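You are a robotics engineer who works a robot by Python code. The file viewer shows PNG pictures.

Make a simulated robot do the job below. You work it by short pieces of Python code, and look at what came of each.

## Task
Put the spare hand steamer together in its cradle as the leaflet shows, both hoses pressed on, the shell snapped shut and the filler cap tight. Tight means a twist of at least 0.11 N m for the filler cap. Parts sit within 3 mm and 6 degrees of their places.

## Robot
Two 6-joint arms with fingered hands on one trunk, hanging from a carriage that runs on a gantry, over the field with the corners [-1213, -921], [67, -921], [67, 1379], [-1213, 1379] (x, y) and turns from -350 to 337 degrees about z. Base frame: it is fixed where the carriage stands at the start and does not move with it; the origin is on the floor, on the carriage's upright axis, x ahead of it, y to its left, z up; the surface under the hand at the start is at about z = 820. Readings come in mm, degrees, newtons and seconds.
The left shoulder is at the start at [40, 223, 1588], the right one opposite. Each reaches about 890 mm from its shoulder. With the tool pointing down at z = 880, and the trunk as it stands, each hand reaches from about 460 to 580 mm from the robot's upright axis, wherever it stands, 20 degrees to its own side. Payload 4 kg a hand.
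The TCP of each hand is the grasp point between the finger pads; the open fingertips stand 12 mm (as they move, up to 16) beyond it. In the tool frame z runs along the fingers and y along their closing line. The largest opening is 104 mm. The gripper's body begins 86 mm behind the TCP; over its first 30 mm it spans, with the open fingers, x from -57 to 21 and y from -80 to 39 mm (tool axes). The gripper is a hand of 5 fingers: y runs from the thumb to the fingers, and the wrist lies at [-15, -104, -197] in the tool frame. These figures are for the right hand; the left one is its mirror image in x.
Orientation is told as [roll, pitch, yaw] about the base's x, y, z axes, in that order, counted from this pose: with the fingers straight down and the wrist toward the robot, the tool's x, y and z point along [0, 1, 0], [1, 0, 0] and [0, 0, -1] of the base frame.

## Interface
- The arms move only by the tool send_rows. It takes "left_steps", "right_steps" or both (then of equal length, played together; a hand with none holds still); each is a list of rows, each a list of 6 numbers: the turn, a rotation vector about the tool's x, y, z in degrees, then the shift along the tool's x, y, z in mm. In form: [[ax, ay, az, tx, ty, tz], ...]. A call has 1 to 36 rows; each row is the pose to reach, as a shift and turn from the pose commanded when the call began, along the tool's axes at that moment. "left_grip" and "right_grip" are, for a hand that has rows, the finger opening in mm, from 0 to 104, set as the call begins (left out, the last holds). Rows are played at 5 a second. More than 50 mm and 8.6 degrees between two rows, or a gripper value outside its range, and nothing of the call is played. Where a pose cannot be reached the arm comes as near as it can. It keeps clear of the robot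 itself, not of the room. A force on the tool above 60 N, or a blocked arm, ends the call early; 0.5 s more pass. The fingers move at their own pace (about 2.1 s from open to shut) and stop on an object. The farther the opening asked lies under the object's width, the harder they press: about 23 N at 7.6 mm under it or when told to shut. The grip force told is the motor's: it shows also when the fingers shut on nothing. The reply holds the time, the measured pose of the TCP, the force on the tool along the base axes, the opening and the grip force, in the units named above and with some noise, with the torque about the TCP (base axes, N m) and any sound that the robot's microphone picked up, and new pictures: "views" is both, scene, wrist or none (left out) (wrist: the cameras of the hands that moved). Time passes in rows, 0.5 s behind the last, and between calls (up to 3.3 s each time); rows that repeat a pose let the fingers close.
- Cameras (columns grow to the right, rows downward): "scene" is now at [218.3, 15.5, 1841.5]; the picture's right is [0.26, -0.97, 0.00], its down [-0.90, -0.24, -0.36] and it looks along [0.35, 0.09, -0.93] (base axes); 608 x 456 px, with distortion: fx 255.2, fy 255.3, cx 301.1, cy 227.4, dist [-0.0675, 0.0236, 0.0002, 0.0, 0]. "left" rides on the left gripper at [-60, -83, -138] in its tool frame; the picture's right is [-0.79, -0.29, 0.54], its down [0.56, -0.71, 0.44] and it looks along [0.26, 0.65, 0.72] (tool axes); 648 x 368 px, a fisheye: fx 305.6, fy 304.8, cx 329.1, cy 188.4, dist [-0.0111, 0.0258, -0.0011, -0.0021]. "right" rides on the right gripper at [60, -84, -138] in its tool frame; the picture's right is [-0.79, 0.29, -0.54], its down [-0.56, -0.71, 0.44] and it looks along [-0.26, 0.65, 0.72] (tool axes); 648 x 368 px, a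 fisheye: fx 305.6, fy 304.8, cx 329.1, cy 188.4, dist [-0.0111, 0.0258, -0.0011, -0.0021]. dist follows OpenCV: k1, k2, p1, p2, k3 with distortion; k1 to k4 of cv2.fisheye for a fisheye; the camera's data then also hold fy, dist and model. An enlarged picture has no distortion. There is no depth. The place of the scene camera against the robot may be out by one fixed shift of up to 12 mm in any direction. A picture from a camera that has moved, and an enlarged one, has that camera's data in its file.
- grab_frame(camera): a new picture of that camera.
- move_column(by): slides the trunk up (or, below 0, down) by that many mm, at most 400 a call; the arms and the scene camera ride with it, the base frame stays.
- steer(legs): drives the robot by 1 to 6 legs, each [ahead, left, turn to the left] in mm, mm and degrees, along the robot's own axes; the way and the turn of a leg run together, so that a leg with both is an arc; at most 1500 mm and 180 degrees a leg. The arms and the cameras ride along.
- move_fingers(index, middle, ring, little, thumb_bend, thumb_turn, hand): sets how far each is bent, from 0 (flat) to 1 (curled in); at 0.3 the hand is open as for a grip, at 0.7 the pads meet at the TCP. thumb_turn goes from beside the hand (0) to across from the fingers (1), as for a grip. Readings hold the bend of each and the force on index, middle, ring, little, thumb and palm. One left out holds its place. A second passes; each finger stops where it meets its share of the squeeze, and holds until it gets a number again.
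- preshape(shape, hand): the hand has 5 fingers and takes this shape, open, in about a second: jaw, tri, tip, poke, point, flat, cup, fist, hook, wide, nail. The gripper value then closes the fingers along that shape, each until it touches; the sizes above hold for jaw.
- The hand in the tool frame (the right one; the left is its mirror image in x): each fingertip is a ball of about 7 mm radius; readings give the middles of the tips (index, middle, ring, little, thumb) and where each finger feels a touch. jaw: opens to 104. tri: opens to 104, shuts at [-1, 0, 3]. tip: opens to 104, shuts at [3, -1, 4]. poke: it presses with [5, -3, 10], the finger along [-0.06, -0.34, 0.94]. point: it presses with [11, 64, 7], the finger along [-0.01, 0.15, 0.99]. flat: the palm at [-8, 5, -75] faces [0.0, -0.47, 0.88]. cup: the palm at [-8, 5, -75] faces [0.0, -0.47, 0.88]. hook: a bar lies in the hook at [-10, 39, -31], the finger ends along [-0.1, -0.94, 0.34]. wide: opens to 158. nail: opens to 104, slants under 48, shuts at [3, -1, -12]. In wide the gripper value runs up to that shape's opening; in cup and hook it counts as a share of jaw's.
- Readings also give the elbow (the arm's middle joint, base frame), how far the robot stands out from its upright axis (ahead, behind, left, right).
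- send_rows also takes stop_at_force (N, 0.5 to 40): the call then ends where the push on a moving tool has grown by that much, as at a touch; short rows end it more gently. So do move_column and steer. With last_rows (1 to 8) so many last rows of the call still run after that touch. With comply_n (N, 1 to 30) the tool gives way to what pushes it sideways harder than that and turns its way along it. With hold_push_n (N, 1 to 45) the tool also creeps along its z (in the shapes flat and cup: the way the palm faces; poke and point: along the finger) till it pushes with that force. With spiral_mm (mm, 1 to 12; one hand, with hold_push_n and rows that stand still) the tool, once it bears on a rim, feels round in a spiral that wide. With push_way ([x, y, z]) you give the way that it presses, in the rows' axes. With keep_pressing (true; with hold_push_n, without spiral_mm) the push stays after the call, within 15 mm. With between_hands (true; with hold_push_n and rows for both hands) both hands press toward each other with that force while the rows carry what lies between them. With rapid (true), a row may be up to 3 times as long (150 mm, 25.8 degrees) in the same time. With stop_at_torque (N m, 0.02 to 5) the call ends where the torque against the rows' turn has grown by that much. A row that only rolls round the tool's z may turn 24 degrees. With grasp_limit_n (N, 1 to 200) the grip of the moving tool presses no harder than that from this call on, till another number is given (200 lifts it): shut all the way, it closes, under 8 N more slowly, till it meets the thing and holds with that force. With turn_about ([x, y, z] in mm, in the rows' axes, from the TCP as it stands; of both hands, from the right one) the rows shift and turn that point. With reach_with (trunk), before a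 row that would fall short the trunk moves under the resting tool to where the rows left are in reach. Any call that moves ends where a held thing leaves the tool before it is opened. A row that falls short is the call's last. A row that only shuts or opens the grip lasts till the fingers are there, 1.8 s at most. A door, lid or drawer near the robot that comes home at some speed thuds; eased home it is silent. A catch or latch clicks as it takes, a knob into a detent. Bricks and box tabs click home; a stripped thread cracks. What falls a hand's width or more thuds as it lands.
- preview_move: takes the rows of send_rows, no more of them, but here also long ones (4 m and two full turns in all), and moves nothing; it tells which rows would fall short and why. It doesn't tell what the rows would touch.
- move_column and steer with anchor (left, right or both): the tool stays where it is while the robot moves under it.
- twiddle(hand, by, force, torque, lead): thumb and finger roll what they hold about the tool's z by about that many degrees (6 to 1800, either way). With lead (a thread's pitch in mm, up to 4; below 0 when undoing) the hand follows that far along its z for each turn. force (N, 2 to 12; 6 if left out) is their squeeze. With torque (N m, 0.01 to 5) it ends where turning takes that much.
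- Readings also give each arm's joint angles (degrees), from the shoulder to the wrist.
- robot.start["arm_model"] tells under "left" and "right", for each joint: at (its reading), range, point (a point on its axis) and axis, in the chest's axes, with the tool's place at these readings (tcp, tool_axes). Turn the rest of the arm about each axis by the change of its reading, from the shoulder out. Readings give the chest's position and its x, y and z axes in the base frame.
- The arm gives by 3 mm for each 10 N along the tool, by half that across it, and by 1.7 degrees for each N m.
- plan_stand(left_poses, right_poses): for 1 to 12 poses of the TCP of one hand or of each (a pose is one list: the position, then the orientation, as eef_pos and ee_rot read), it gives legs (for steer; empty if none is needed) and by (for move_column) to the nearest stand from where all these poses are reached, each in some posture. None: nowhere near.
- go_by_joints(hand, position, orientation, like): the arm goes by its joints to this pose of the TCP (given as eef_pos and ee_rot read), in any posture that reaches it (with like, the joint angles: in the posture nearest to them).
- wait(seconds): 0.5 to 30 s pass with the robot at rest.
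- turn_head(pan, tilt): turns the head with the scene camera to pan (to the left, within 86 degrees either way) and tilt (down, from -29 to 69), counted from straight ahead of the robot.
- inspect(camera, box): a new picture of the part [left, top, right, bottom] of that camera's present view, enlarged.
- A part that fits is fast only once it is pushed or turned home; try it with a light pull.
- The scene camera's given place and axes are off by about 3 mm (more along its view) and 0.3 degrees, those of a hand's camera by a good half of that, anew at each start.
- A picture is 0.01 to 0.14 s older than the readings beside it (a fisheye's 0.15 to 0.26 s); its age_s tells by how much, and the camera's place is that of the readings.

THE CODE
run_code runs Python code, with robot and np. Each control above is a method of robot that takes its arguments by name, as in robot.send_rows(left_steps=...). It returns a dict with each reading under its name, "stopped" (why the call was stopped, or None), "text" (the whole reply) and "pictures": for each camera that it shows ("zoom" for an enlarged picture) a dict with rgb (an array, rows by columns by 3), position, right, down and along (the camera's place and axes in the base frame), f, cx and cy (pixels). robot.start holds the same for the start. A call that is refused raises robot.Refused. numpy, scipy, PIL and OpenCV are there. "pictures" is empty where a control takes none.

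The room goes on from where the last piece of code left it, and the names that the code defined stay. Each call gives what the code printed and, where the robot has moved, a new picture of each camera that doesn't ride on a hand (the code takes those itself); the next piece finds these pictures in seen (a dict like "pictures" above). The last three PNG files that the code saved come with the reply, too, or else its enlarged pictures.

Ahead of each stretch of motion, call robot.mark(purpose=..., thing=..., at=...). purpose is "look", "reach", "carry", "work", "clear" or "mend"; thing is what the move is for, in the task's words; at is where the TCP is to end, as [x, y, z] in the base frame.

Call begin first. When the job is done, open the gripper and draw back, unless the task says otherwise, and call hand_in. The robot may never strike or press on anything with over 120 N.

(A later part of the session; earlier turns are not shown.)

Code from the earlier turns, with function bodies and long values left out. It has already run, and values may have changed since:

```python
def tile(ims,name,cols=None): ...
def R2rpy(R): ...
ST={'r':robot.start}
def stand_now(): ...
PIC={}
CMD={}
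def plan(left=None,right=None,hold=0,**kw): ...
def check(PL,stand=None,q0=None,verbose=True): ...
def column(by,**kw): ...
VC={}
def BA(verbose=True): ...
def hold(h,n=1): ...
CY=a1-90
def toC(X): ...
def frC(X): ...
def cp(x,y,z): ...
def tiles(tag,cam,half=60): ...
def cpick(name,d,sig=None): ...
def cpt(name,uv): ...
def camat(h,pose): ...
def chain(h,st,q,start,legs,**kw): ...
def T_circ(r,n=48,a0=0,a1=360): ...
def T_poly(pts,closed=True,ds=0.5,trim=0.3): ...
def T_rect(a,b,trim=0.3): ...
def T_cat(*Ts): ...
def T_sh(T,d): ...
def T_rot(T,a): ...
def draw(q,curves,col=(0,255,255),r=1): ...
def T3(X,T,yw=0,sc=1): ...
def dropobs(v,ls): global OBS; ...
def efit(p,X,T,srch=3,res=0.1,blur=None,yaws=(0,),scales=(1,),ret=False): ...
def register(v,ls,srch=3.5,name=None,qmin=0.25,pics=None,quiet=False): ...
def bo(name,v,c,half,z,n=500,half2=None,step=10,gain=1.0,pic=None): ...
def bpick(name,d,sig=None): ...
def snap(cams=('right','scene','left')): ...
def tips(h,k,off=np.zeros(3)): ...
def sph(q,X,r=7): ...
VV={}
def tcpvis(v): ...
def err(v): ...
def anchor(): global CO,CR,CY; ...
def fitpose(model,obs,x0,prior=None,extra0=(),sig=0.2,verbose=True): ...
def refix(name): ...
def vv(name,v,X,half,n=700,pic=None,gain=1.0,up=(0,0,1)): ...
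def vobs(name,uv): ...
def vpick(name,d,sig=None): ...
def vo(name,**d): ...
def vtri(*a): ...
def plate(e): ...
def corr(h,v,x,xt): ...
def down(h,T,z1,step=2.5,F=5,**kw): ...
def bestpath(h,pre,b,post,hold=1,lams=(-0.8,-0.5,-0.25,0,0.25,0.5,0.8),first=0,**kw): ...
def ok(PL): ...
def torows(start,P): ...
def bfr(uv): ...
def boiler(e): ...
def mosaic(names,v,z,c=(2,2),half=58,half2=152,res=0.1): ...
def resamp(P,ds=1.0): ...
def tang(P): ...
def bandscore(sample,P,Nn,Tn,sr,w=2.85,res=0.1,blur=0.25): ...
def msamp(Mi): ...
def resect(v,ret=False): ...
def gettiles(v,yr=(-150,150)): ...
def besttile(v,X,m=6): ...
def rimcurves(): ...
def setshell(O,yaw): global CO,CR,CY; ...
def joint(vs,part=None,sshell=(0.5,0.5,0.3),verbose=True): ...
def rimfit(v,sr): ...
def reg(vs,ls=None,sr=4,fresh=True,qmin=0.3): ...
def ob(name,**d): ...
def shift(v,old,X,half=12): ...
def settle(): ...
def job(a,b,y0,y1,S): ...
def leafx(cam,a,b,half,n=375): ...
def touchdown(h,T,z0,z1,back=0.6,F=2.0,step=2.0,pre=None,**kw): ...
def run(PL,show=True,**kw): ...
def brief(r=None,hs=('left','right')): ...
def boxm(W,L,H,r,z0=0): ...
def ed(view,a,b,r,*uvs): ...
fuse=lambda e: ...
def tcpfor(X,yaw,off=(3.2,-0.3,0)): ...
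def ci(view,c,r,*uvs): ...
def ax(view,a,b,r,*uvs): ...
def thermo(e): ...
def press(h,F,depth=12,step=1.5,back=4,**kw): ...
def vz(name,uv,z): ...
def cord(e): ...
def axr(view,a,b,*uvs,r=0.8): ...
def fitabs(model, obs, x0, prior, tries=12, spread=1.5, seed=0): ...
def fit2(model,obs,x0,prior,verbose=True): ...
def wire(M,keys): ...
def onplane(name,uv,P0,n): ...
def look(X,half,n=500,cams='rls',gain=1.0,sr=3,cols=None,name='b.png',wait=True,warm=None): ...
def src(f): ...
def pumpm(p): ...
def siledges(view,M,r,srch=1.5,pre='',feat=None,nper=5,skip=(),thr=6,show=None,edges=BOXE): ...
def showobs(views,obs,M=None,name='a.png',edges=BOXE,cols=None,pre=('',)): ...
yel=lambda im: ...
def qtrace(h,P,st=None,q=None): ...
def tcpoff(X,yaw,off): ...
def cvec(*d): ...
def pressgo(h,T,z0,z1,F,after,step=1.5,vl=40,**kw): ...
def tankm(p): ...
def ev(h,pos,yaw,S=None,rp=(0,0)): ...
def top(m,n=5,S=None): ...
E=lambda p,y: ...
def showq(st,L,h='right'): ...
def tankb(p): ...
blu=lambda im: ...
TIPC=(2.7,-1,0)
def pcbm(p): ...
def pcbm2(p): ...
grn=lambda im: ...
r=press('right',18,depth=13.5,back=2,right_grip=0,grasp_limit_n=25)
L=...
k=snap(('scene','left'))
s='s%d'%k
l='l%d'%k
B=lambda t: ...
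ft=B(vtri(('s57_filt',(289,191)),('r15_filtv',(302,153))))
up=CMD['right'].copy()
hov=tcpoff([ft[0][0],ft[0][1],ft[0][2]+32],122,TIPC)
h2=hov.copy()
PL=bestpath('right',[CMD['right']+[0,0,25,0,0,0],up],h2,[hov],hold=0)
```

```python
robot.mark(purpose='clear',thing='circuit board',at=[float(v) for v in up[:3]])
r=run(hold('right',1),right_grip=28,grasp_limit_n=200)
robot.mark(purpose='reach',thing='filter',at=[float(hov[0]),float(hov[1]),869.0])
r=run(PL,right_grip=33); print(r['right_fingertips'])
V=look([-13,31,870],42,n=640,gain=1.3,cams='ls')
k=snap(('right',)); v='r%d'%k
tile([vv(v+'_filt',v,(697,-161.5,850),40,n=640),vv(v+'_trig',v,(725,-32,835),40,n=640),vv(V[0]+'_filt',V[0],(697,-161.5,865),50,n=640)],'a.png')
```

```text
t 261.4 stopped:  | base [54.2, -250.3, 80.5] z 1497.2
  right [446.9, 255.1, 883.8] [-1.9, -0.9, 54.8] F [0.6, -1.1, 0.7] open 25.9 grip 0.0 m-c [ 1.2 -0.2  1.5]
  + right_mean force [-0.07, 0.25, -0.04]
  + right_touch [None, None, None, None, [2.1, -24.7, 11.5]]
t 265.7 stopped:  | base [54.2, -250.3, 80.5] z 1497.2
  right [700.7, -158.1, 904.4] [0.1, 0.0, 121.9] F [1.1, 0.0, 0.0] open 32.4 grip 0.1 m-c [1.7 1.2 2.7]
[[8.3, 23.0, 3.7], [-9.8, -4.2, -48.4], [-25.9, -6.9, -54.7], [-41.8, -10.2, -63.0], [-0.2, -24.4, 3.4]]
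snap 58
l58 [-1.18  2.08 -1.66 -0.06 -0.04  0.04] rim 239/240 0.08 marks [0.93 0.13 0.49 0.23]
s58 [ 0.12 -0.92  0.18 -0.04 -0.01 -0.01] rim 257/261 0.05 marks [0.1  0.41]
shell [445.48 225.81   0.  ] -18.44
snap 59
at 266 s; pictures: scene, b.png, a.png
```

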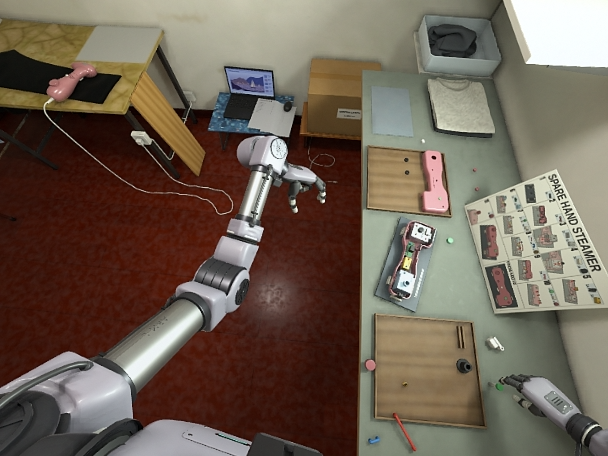

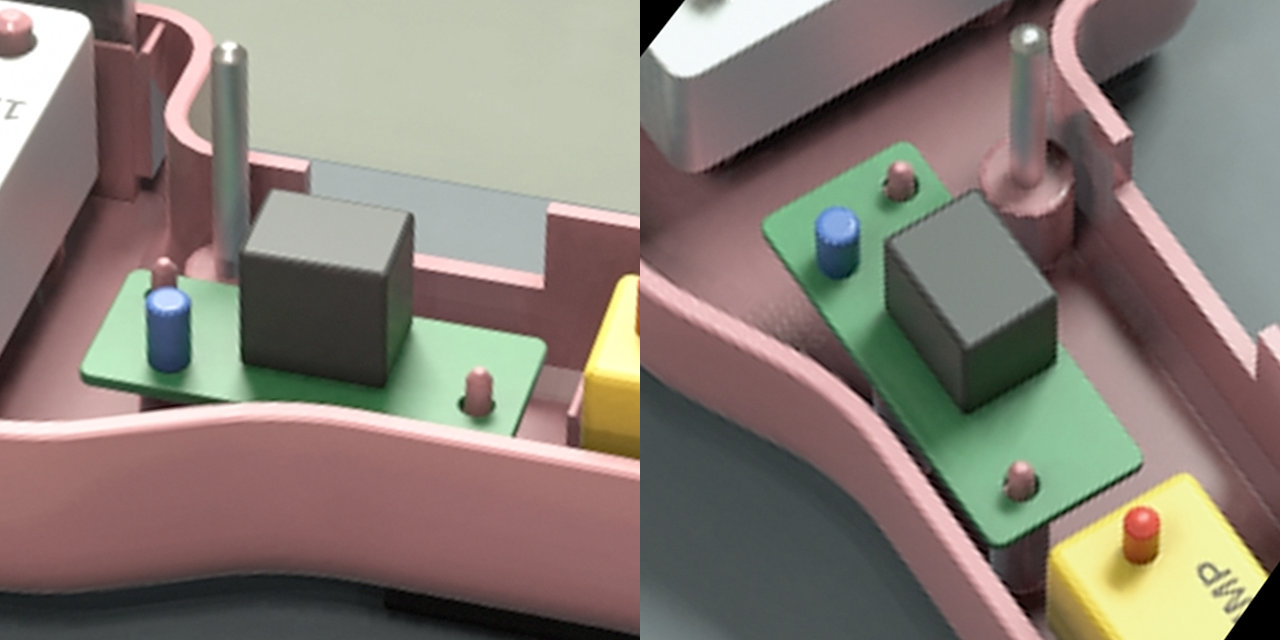

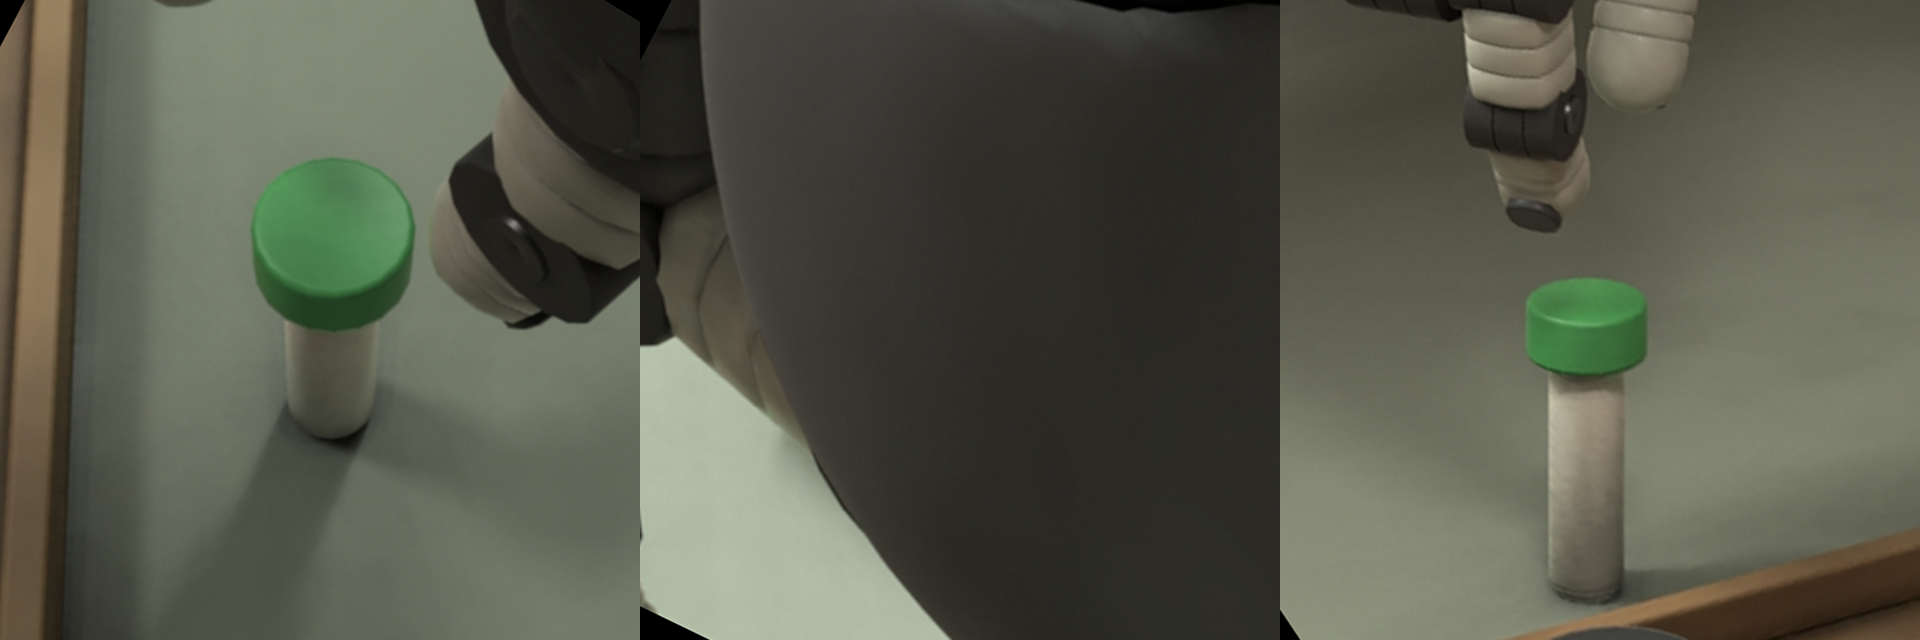

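```python
print(frC(vz('r59_filt',(333,227),871.3)),frC(vz('r59_filt',(331,399),822)),B(vtri(('r59_filt',(333,227)),('l58_filt',(307,301)))))
tv,Rv=tcpvis('r59'); print(tv,R2rpy(Rv))
ft=frC(vz('r59_filt',(333,227),871.3))
tg=tcpoff([ft[0],ft[1],871.3-4.2+3.2],122,(2.8,-0.8,0)); G=CMD['right'].copy(); G[:3]+=tg[:3]-tv; print(G)
m1=G.copy(); m1[2]+=16
r=run(plan(right=[m1,G],vl=9),stop_at_force=3); print(r['right_fingertips'])
settle(); k=snap(('right','left')); v='r%d'%k
tile([vv(v+'_filt',v,(697,-161.5,862),30,n=640),vv('l%d_filt'%k,'l%d'%k,(697,-161.5,862),30,n=640)],'a.png')
```

```text
[ 698.58 -160.55  871.3 ] [ 698.67 -159.72  822.  ] (array([ 698.3, -159.4,  868.4]), array([0.58, 0.58]))
[ 700.58 -157.69  905.54] [  0.23   0.15 121.84]
[ 698.91 -160.02  866.46    0.      0.    122.  ]
t 268.1 stopped:  | base [54.2, -250.3, 80.5] z 1497.2
  right [702.0, -158.4, 867.3] [0.1, 0.1, 121.8] F [0.1, -0.3, 0.6] open 32.4 grip 0.0 m-c [3.1 1.6 0.8]
[[8.3, 23.0, 3.7], [-9.8, -4.2, -48.4], [-25.9, -6.9, -54.7], [-41.8, -10.2, -63.0], [-0.2, -24.4, 3.4]]
snap 60
at 269 s; pictures: scene, a.png
```

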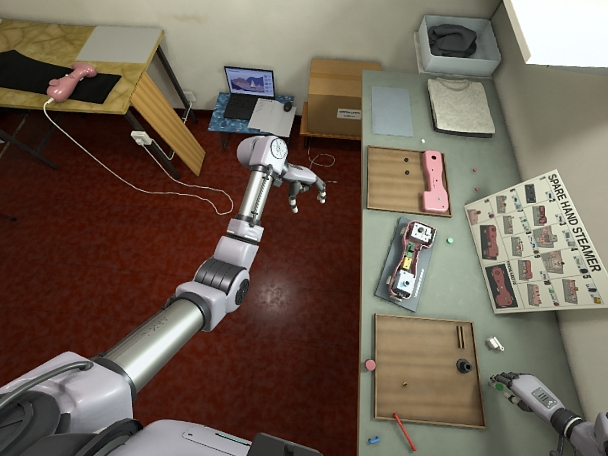

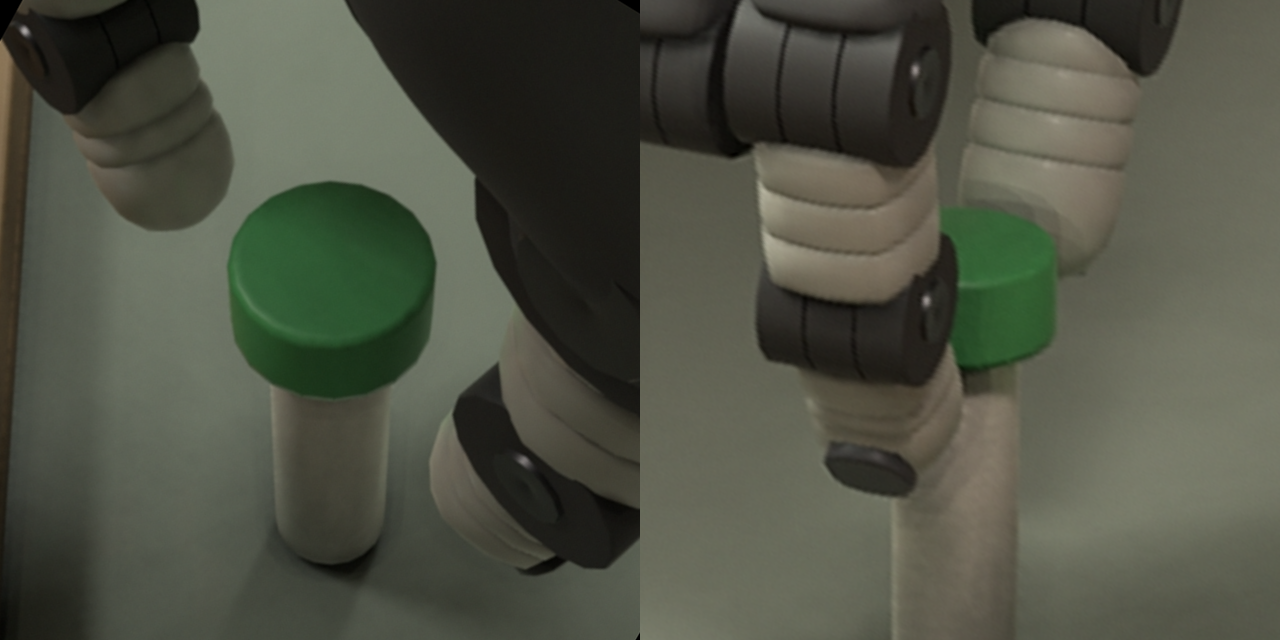

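```python
tv,Rv=tcpvis('r60')
X2=B(vtri(('r59_filt',(333,227)),('r60_filt',(332,262)))); print(X2, B(vtri(('r59_filt',(331,399)),('r60_filt',(330,517)))))
for z in(869,870,871.3,872): print(z,Rv.T@(frC(vz('r60_filt',(332,262),z))-tv), frC(vz('r60_filt',(332,262),z)))
print(Rv.T@(frC(vz('r60_filt',(330,517),822))-tv),frC(vz('r60_filt',(330,517),822)),tv)
VC['l60']=VC['l58'].copy(); vv('l60_filt','l60',(697,-161.5,862),30,n=640,pic=PIC['l60_filt'])
q=VV['r60_filt'][1]; tp=np.array(ST['r']['right_fingertips'])[[0,4]]@Rv.T+tv
tile([draw(q,[sph(q,tp[0]),sph(q,tp[1],8.5)]),draw(VV['l60_filt'][1],[sph(VV['l60_filt'][1],tp[0]),sph(VV['l60_filt'][1],tp[1],8.5)])],'a.png')
```

```text
(array([ 698.6, -156.1,  863.7]), array([0.19, 0.19])) (array([ 698.8, -154.1,  809.7]), array([0.2, 0.2]))
869 [ 2.07 -0.23  0.04] [ 698.21 -159.99  869.  ]
870 [ 2.5  -0.83 -0.96] [ 698.17 -160.72  870.  ]
871.3 [ 3.05 -1.61 -2.25] [ 698.11 -161.67  871.3 ]
872 [ 3.34 -2.04 -2.95] [ 698.09 -162.18  872.  ]
[ 2.34 -0.73 47.04] [ 698.2  -160.77  822.  ] [ 699.85 -158.7   869.03]
at 269 s; pictures: a.png
```

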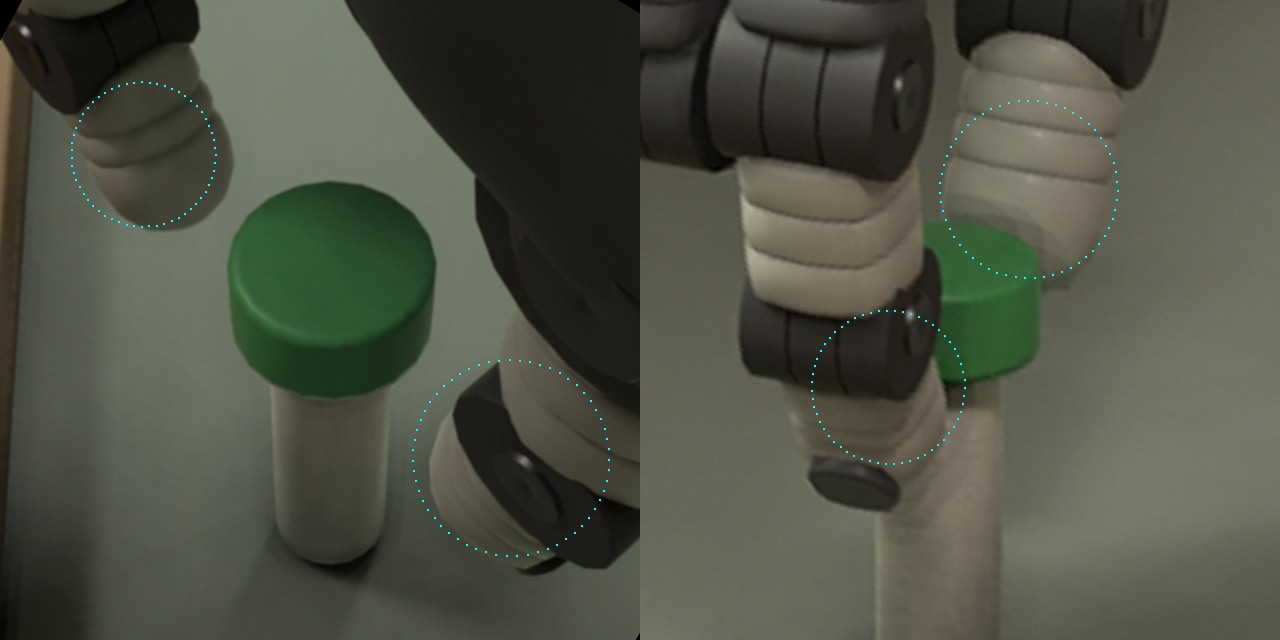

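```python
tile([vv('l58_neck','l58',frC([-6,-104,905]),25,n=640),vv('s58_neck','s58',frC([-6,-104,905]),25,n=640)],'a.png')
r=run(hold('right',1),right_grip=0,grasp_limit_n=15); print(r['right_fingertips'],r['right_finger forces'])
H=tcpoff(frC([-6,-104.3,965]),125,(2.6,-0.8,0)); H2=H.copy(); H2[2]+=12
up=CMD['right'].copy(); up[2]+=50
robot.mark(purpose='carry',thing='filter',at=[float(H[0]),float(H[1]),917.0])
mid=(up+H2)/2; mid[2]=965
PL=plan(right=[up,mid,H2,H]); check(PL); ok(PL); print(np.c_[qtrace('right',PL['right']).round(0),np.array([toC(w[:3]) for w in PL['right']]).round(0)])
```

```text
t 270.1 stopped:  | base [54.2, -250.3, 80.5] z 1497.2
  right [702.0, -158.5, 867.2] [0.1, 0.1, 121.8] F [-0.1, 0.0, 0.2] open 12.6 grip 15.3 m-c [3.1 1.5 0.7]
  + right_mean force [0.14, 0.16, 0.29]
  + right_touch [[5.2, 9.4, 3.9], None, None, None, [-0.3, -8.8, 3.4]]
[[7.0, 13.2, 4.6], [-9.5, -4.1, -51.7], [-25.1, -8.0, -60.1], [-41.9, -9.8, -64.5], [-2.8, -13.0, 3.6]] [14.2, 0.0, 0.0, 0.1, 14.2, 0.0]
right rows 14 margins [29. 40. 30. 36. 17. 64.] err 0.0 maxdq 14 qend [ -3.  17. 102.  42. -71. -43.] elbow [ 383. -251. 1168.] wrist [ 481.   54. 1162.]
[[ -18.   55.   50.  119.  -57. -108.    0.  362. -286.  879.]
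 [ -26.   61.   60.  126.  -52. -105.    0.  361. -285.  906.]
 [ -34.   65.   72.  128.  -44.  -99.    0.  333. -271.  924.]
 [ -36.   67.   81.  124.  -38.  -91.    0.  299. -254.  933.]
 [ -37.   67.   89.  116.  -34.  -80.    0.  266. -237.  942.]
 [ -36.   66.   96.  104.  -32.  -67.    0.  232. -220.  951.]
 [ -33.   62.  101.   90.  -35.  -55.    0.  198. -204.  960.]
 [ -28.   56.  104.   78.  -41.  -47.    0.  164. -187.  966.]
 [ -22.   48.  106.   69.  -49.  -43.    0.  130. -169.  968.]
 [ -17.   40.  107.   61.  -56.  -41.    0.   95. -152.  970.]
 [ -12.   32.  107.   54.  -63.  -40.    0.   61. -135.  973.]
 [  -7.   25.  106.   48.  -69.  -41.    0.   27. -118.  975.]
 [  -4.   19.  104.   44.  -71.  -42.    0.    3. -106.  974.]
 [  -3.   17.  102.   42.  -71.  -43.    0.   -5. -102.  965.]]
at 270 s; pictures: scene, a.png
```

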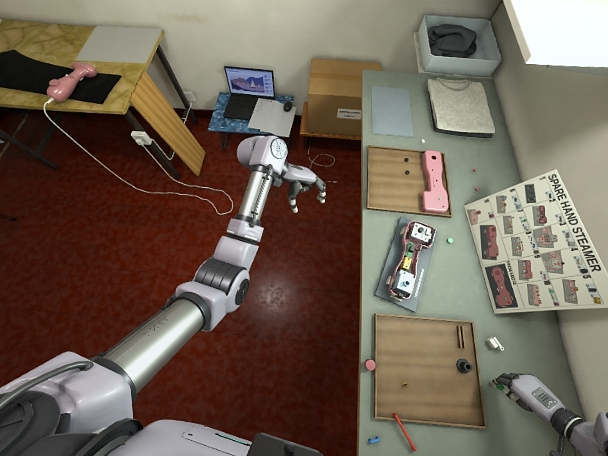

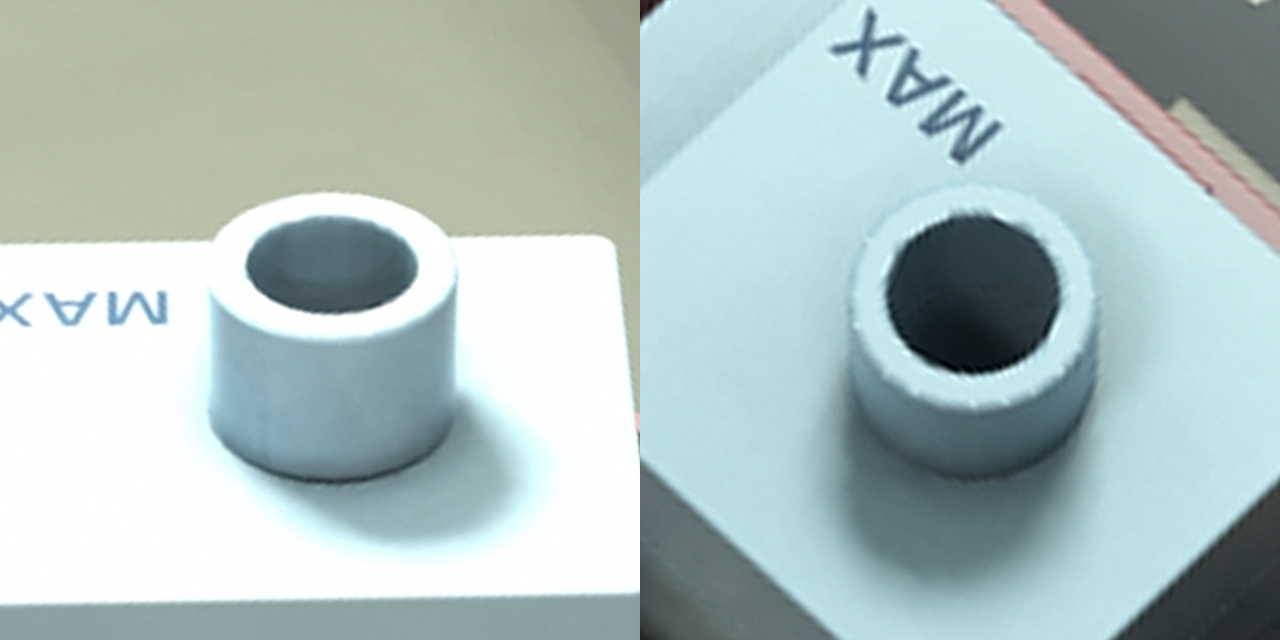

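```python
NECK=vtri(('l58_neck',(332,264)),('s58_neck',(333,292))); print(NECK); NECK=NECK[0]
r=run(PL)
V=look([-6,-104,935],45,n=660,gain=1.2); print(err(V[0]))
```

```text
(array([  -5.19, -104.81,  909.82]), array([0.21, 0.21]))
t 273.4 stopped:  | base [54.2, -250.4, 80.5] z 1497.2
  right [410.3, 131.3, 967.3] [0.3, 0.0, 125.3] F [-0.2, -0.1, 0.4] open 11.1 grip 14.8 m-c [1.8 0.4 2.3]
  + right_touch [[6.3, 8.1, 4.1], None, None, None, [2.0, -8.5, 3.2]]
snap 61
r61 [-0.05  1.42 -2.33  0.01 -0.03  0.25] rim 126/127 0.06 marks [0.03 0.2  0.12 0.96]
l61 [-0.8   1.83 -1.68 -0.05 -0.04  0.01] rim 239/240 0.08 marks [0.14 0.15]
s61 [ 0.16 -0.98  0.1  -0.04 -0.01 -0.07] rim 232/237 0.06 marks [0.09 0.35]
shell [445.8  225.38   0.  ] -18.51
[0.6  1.22 0.56]
at 274 s; pictures: scene, b.png
```

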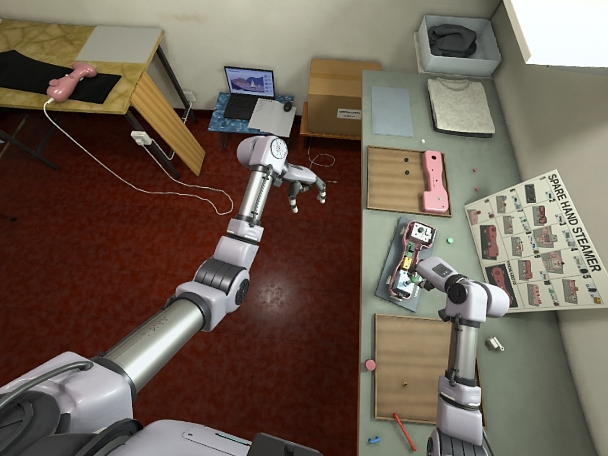

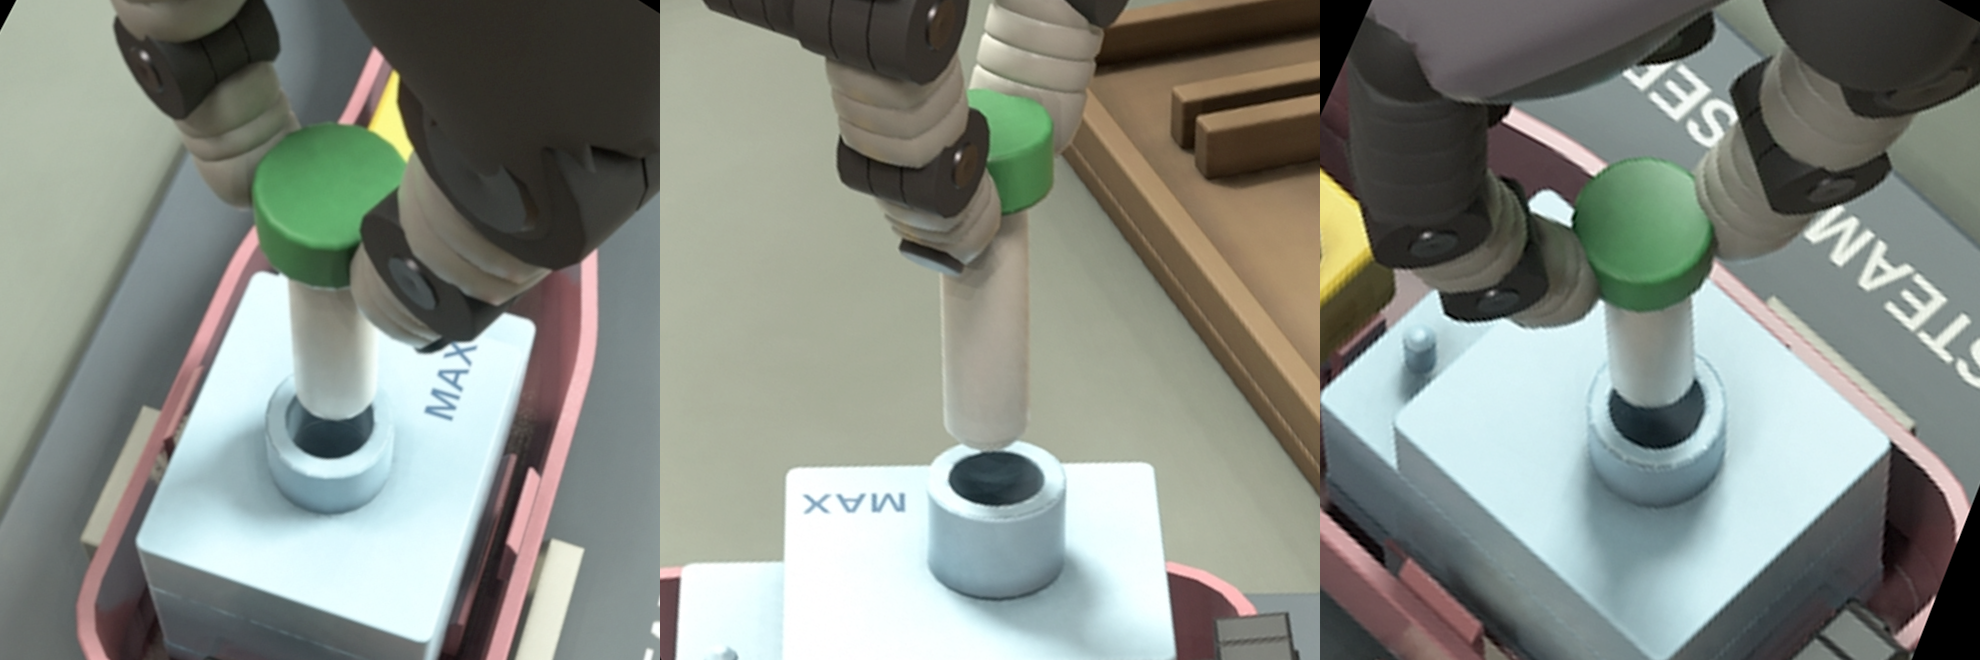

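```python
def filt(p):
    L,r=p; return dict(c=(0,0,L/2),b=(0,0,0),t=(0,0,L),r=r,rb=r-1.0)
o=ax('r61v','b','t','r',(290,300),(294,385),(377,380))+ax('l61v','b','t','r',(283,290),(284,410),(367,240),(369,410))+ax('s61v','b','t','r',(287,320),(290,370),(371,310),(374,370))
o+=ci('r61v','b','rb',(335,418))+ci('l61v','b','rb',(326,449))+ci('s61v','b','rb',(332,405))+ob('s61v',t=(323,219))+ob('r61v',t=(331,184))
x,M=fit2(filt,o,[-5,-104,918,0,0,0,49.5,5.9],[5,5,5,5,5,.01,2,.5])
nk=vtri(('r61v',(330,420)),('l61v',(336,478)),('s61v',(338,407))); print(nk)
```

```text
pose [  -5.13 -103.7   918.08   -0.77   -1.     -0.     49.37    5.85] 
  sd [0.12 0.12 0.23 0.33 0.26 0.01 0.47 0.07] 
  res [0.   0.22 0.14 0.17 0.08 0.08 0.01 0.09 0.04 0.14 0.05 0.07 0.01 0.23 0.53 0.22]
(array([  -5.54, -105.03,  909.95]), array([0.06, 0.11, 0.16]))
at 274 s; pictures: none, as the robot has not moved
```

```python
NECK=np.array([-5.5,-105.0,909.9])
T=corr('right',V[0],x,[NECK[0],NECK[1],909.9-41,0,0,0]); print(T)
r=touchdown('right',T,T[2]+44,T[2]-5,back=0.3,F=4,step=2.5)
print(r['stopped'],r['right_touch'],CMD['right'][2]-T[2],[l for l in r['text'].split('\n') if 'heard' in l])
V=look([-6,-104,910],35,n=660,gain=1.2); print(err(V[0]))
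```

```text
[408.29 128.92 915.86  -0.02  -1.27 125.01]
t 278.6 stopped: stopped in row 21 (right hand): the force on the tool changed by as much as was asked; the commanded pose now  | base [54.2, -250.3, 80.5] z 1497.2
  right [409.7, 130.0, 917.3] [0.2, -1.1, 125.1] F [-0.2, -0.1, 0.6] open 11.2 grip 15.0 m-c [0. 0. 0.]
  + right_touch [[5.6, 8.8, 4.1], None, None, None, [1.5, -9.3, 2.8]]
stopped in row 21 (right hand): the force on the tool changed by as much as was asked; the commanded pose now lies on the row's line, as far along as the tool got [[5.6, 8.8, 4.1], None, None, None, [1.5, -9.3, 2.8]] 1.4367051566498503 []
snap 62
r62 [ 0.03  0.1  -1.52 -0.02  0.    0.24] rim 94/95 0.07 marks [0.12 0.19]
l62 [-0.55  1.87 -1.77 -0.04 -0.04  0.03] rim 238/242 0.08 marks [0.87 0.13 0.19]
s62 [ 0.17 -0.9   0.19 -0.03 -0.01 -0.07] rim 226/236 0.07 marks [0.07 0.14]
shell [445.89 225.52   0.  ] -18.49
[-1.07  1.2  -0.27]
at 279 s; pictures: scene, b.png
```

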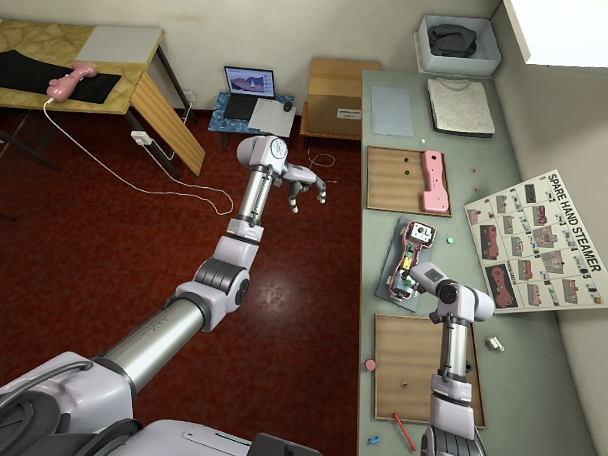

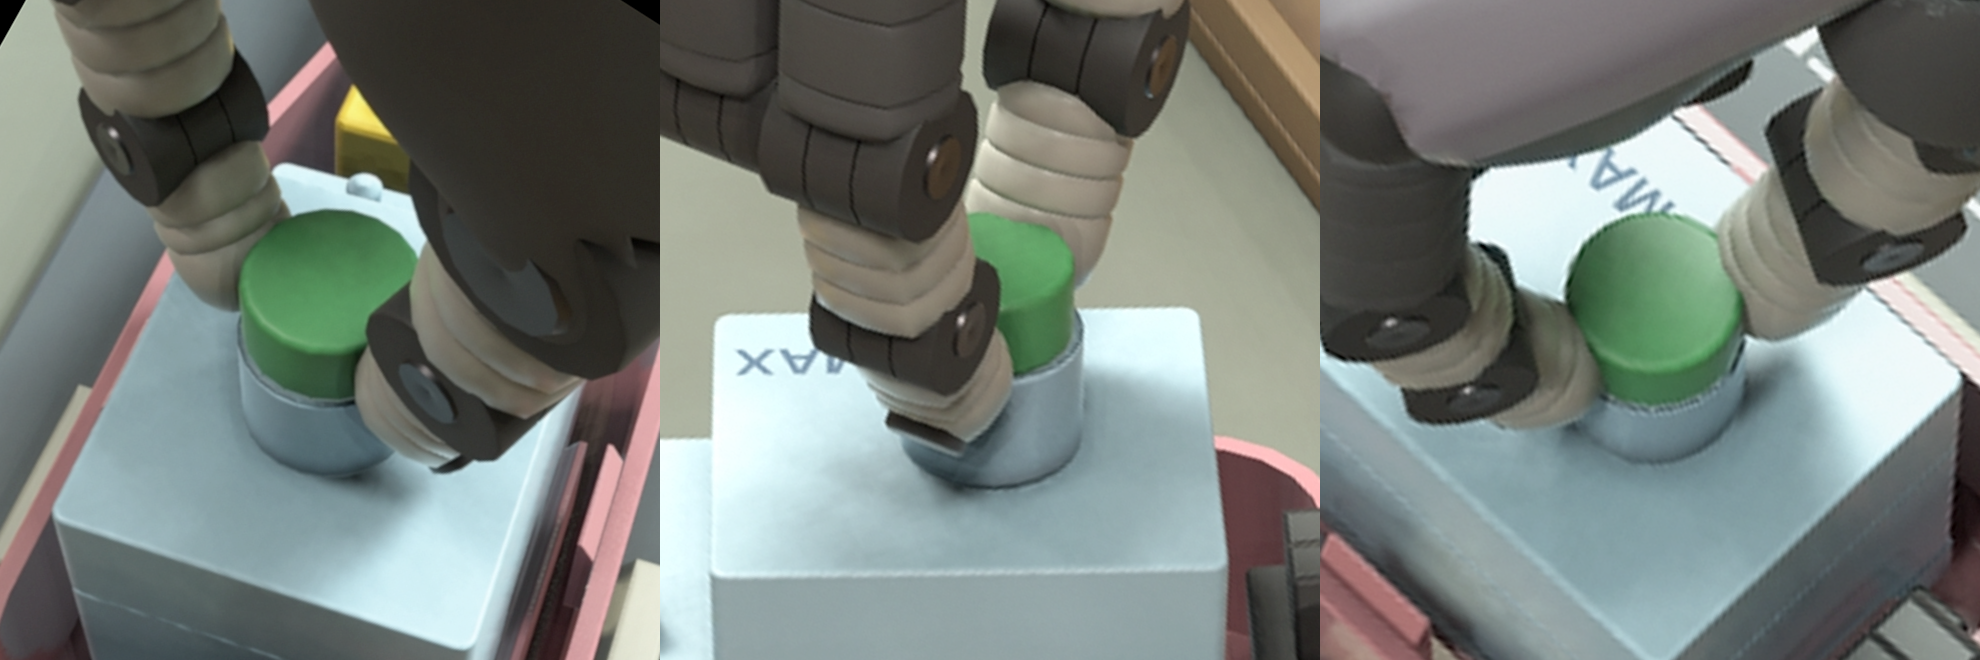

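```python
robot.mark(purpose='work',thing='filter',at=[float(v) for v in CMD['right'][:3]])
r=press('right',18,depth=13.5,back=2,right_grip=0,grasp_limit_n=25)
print([l for l in r['text'].split('\n') if 'heard' in l or 'touch' in l], r['right_fingertips'])
hub=np.array([741.9,-51.4]); tl=np.array([721.3,-19.0]); dv=(hub-tl); Lh=np.linalg.norm(dv); dv/=Lh; ax_=np.degrees(np.arctan2(dv[1],dv[0])); print(Lh,ax_)
cen=(tl+hub+dv*6)/2; print(cen)
showq(stand_now(),[('trig',(*cen,843),ax_-8),('->',cp(10,34,895),63)]); showq(stand_now()-[0,0,0,40],[('trig',(*cen,843),ax_-8),('->',cp(10,34,895),63)])
```

```text
t 281.7 stopped:  | base [54.2, -250.3, 80.5] z 1497.1
  right [407.9, 128.3, 917.0] [0.2, -1.3, 125.2] F [-1.4, -1.7, 1.2] open 11.0 grip 22.7 m-c [0. 0. 0.]
  + right_touch [[4.8, 8.6, 4.3], None, None, None, [-2.3, -9.2, 3.1]]
  + a touch in row 8; it went on from row 10 
['right_touch: [[4.8, 8.6, 4.3], -, -, -, [-2.3, -9.2, 3.1]]', 'a touch in row 8; it went on from row 10'] [[6.5, 11.0, 3.0], [-10.5, -1.6, -58.0], [-27.0, -5.4, -65.7], [-42.9, -6.8, -70.6], [-4.5, -13.7, 1.9]]
38.39427040588219 -57.55169855072745
[733.21 -37.73]
[  53.1 -252.6   80.5 1497.1]
  trig       -65.55169855072745 [-99.] [15.] [ 23.  25.  27.  -3. -77. 129.]
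  ->         63 [19.] [20.] [ 17.   3.  60. -12. -42.  24.]
[  53.1 -252.6   80.5 1457.1]
  trig       -65.55169855072745 [9.] [19.] [ 25.  27.  29.  -4. -81. 130.]
  ->         63 [20.] [20.] [ 15.   3.  70. -10. -50.  22.]
at 282 s; pictures: scene
```

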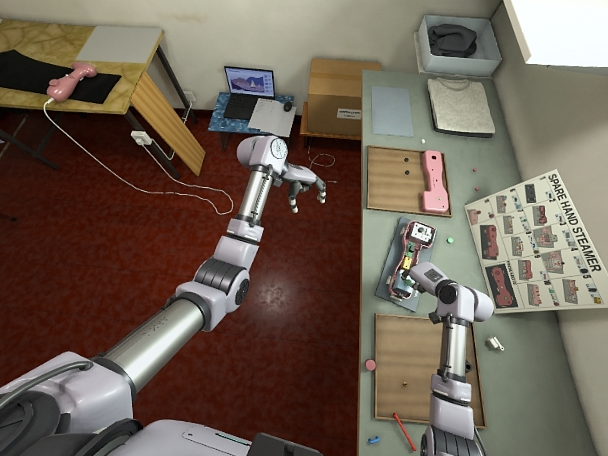

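```python
up=CMD['right'].copy(); up[2]+=32; up[3:5]=0
TIPW=(4.2,-0.9,0)
hov=tcpoff([*cen,843+30+50],ax_-8.8,TIPW)
PL=bestpath('right',[up],hov,[],hold=0); ok(PL); print(np.c_[qtrace('right',PL['right']).round(0),PL['right'][:,[0,1,2,5]].round(0)])
```

```text
lam 0 right rows 29 margins [ 51.  39.  30. 121.  21.  41.] err 0.0 maxdq 9 qend [ 16.  30.  50.   2. -94. 131.] elbow [ 468. -170. 1219.] wrist [ 674.   49. 1120.]
[[ -3.  16.  96.  43. -66. -48.   0. 408. 128. 930. 125.]
 [ -4.  17. 100.  41. -67. -42.   0. 413. 125. 948. 122.]
 [ -6.  18. 102.  38. -63. -34.   0. 426. 119. 948. 115.]
 [ -8.  18. 103.  34. -60. -27.   0. 438. 113. 947. 107.]
 [-10.  19. 103.  29. -57. -19.   0. 450. 106. 946. 100.]
 [-12.  19. 104.  24. -54. -10.   0. 462. 100. 945.  93.]
 [-13.  19. 103.  19. -53.  -1.   0. 474.  94. 944.  86.]
 [-14.  19. 103.  13. -51.   8.   0. 486.  87. 943.  79.]
 [-15.  19. 102.   8. -51.  17.   0. 499.  81. 942.  71.]
 [-15.  18. 101.   2. -51.  26.   0. 511.  74. 941.  64.]
 [-15.  18. 100.  -2. -52.  35.   0. 523.  68. 940.  57.]
 [-15.  18.  99.  -7. -54.  43.   0. 535.  62. 939.  50.]
 [-15.  19.  98. -10. -56.  51.   0. 547.  55. 938.  42.]
 [-14.  19.  97. -13. -59.  58.   0. 559.  49. 937.  35.]
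 [-13.  19.  95. -15. -62.  65.   0. 571.  43. 936.  28.]
 [-12.  20.  93. -16. -65.  72.   0. 584.  36. 935.  21.]
 [-11.  20.  92. -17. -69.  78.   0. 596.  30. 934.  13.]
 [-10.  21.  90. -17. -72.  83.   0. 608.  24. 933.   6.]
 [ -8.  21.  87. -16. -76.  89.   0. 620.  17. 932.  -1.]
 [ -6.  22.  85. -15. -79.  94.   0. 632.  11. 931.  -8.]
 [ -4.  23.  82. -14. -83.  99.   0. 644.   4. 930. -16.]
 [ -2.  24.  79. -12. -86. 104.   0. 656.  -2. 929. -23.]
 [  0.  25.  76. -10. -88. 109.   0. 669.  -8. 928. -30.]
 [  2.  26.  72.  -8. -90. 114.   0. 681. -15. 927. -37.]
 [  5.  27.  68.  -5. -92. 118.   0. 693. -21. 926. -44.]
 [  8.  28.  63.  -3. -94. 123.   0. 705. -27. 925. -52.]
 [ 12.  29.  57.  -0. -94. 127.   0. 717. -34. 924. -59.]
 [ 14.  30.  52.   1. -94. 129.   0. 726. -38. 923. -64.]
 [ 16.  30.  50.   2. -94. 131.   0. 730. -40. 923. -66.]]
at 282 s; pictures: scene
```

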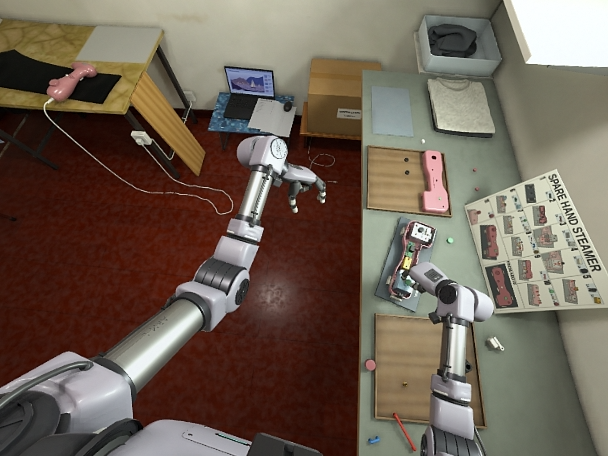

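```python
robot.mark(purpose='clear',thing='filter',at=[float(v) for v in up[:3]])
r=run(hold('right',1),right_grip=29,grasp_limit_n=200)
robot.mark(purpose='reach',thing='trigger',at=[float(hov[0]),float(hov[1]),842.0])
r=run(PL,right_grip=58); print(r['right_fingertips'])
r=column(-50)
V=look([-6,-104,905],35,n=640,gain=1.2,cams='ls')
k=snap(('right',)); v='r%d'%k
tile([vv(v+'_trig',v,(728,-38,835),36,n=900)],'a.png')
```

```text
t 283.3 stopped:  | base [54.2, -250.3, 80.5] z 1497.2
  right [408.4, 128.5, 916.8] [0.1, -1.2, 125.2] F [0.6, -0.9, -0.4] open 29.4 grip 0.0 m-c [ 0.5  0.2 -0.2]
  + right_mean force [-0.85, -0.48, 0.9]
t 289.5 stopped:  | base [54.2, -250.3, 80.5] z 1497.2
  right [731.7, -39.8, 923.5] [0.0, 0.4, -66.3] F [0.3, -0.1, -0.1] open 56.6 grip 0.0 m-c [2.  0.4 0.5]
[[8.3, 34.8, 4.0], [-10.0, -3.8, -46.9], [-26.1, -6.8, -54.8], [-42.1, -10.7, -62.7], [0.1, -36.9, 3.0]]
t 290.7 stopped:  | base [54.2, -250.3, 80.5] z 1449.6
  left [63.1, 308.7, 1009.6] [-27.9, 3.6, 32.5] F [0.6, 0.9, -0.2] open 71.8 grip 0.0 m-c [0. 0. 0.]
  right [732.2, -39.5, 874.1] [0.0, 0.4, -66.2] F [0.1, 0.4, 0.2] open 56.6 grip 0.0 m-c [0. 0. 0.]
snap 63
l63 [-0.24  2.18 -2.38 -0.01 -0.05  0.03] rim 228/233 0.08 marks [0.1  0.25 0.46]
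s63 [ 0.32 -0.93 -0.04 -0.05 -0.   -0.01] rim 258/262 0.06 marks [0.06 0.42]
shell [445.66 225.61   0.  ] -18.42
snap 64
at 291 s; pictures: scene, b.png, a.png
```

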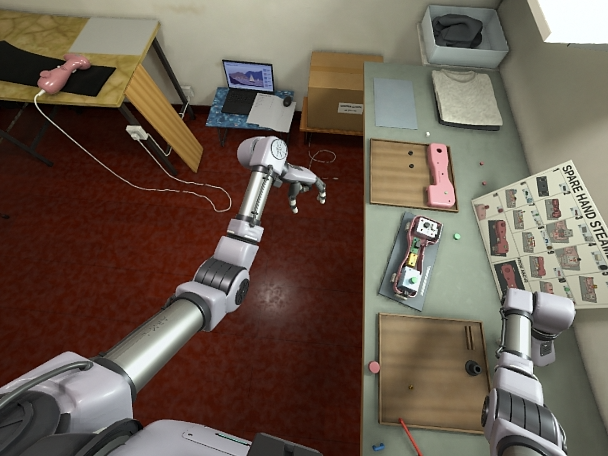

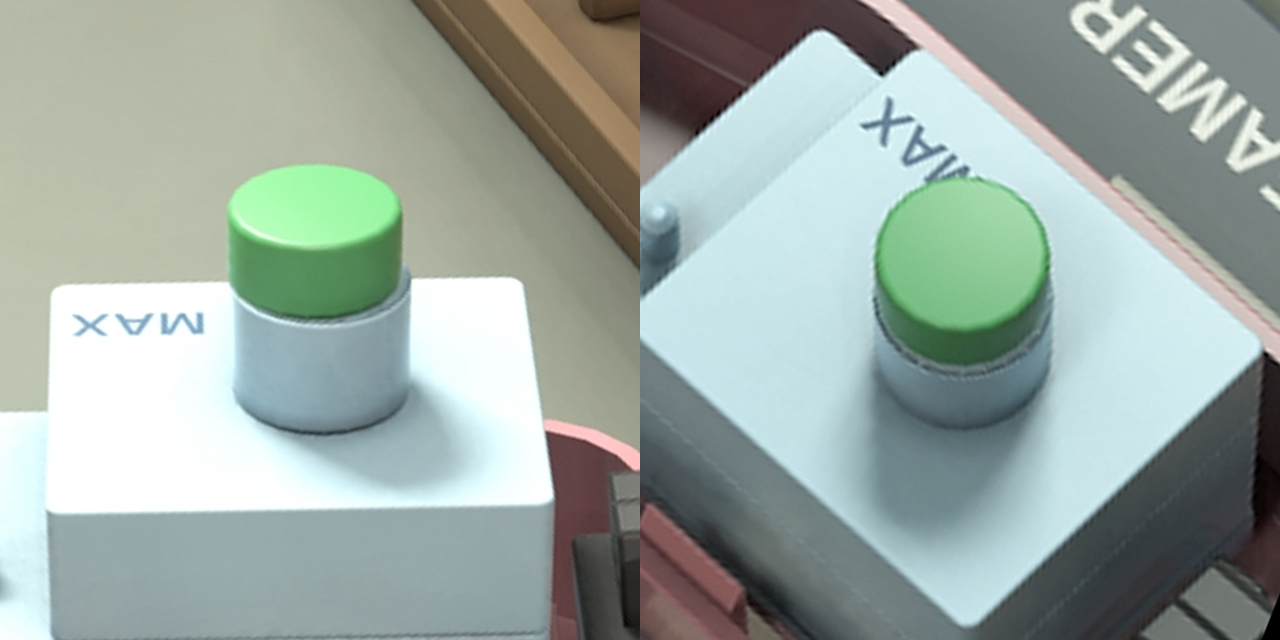

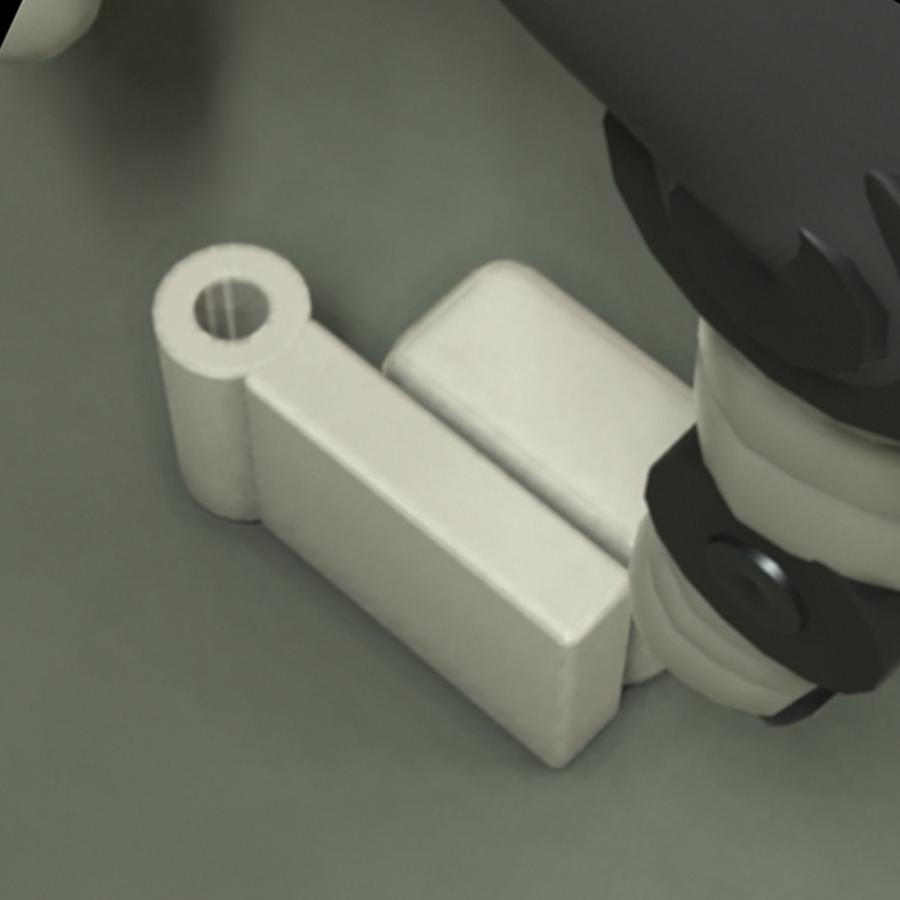

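```python
def trigm(p):
    w,L,H,R,lx=p; d={k:tuple(np.array(v)+[lx,-L/2,0]) for k,v in boxm(w,L,H,0.6).items()}
    d.update(ht=(0,0,H),hb=(0,0,0),R=R); return d
o64=ob('r64_trig',ht=(232,309),BT1=(568,641),BT0=(556,761))+ed('r64_trig','BH0','BT0',0.6,(270,529),(540,757))+ed('r64_trig','FH1','FT1',0.6,(325,325),(380,370))+ed('r64_trig','BT0','FT0',0.6,(600,726))+ci('r64_trig','ht','R',(153,311),(312,305),(232,243))+ax('r64_trig','hb','ht','R',(178,465))+ci('r64_trig','hb','R',(240,520))
oo=ob('s57_trig',ht=(532,137),BT1=(257,253),FT1=(288,291))+ob('r15_trigv',ht=(202,116),BT1=(274,311),FT1=(324,299),BT0=(278,441))
x0=np.r_[toC([741.9,-51.4,821]),0,0,-57.5-90-CY,7,38.7,23,6,0]
x,M=fit2(trigm,o64+oo,x0,[5,5,5,.1,.1,5,1,2,2,1,1]); print(frC(x[:3]),x[5]+90+CY)
x,M=fit2(trigm,o64,np.r_[x[:2],822,x[3:]],[5,5,1,.1,.1,5,.3,.3,.5,.2,.3]); print(frC(x[:3]),x[5]+90+CY); TRIG=x[6:].copy()
tv,Rv=tcpvis('r64'); print(tv,R2rpy(Rv))
```

```text
pose [ 368.83 -168.43  819.03   -0.03    0.03 -127.78    8.13   38.92   24.08    6.27   -0.56] 
  sd [0.1  0.15 0.28 0.1  0.1  0.31 0.17 0.15 0.25 0.1  0.19] 
  res [0.5  0.93 0.62 0.2  0.56 0.01 0.22 0.25 0.03 0.01 0.43 0.22 0.11 0.74 0.56 0.63 0.91 0.71 0.21 1.03]
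[742.35 -50.75 819.03] -56.2001842015561
pose [ 368.61 -167.04  821.27   -0.01    0.02 -129.02    8.12   38.79   23.3     6.23   -0.2 ] 
  sd [0.14 0.49 0.84 0.1  0.1  0.36 0.2  0.2  0.3  0.1  0.17] 
  res [0.12 0.11 0.06 0.14 0.01 0.09 0.   0.09 0.04 0.   0.08 0.09 0.02]
[742.59 -49.36 821.27] -57.44373162523527
[732.64 -38.27 873.53] [  0.12   0.3  -66.22]
at 291 s; pictures: none, as the robot has not moved
```

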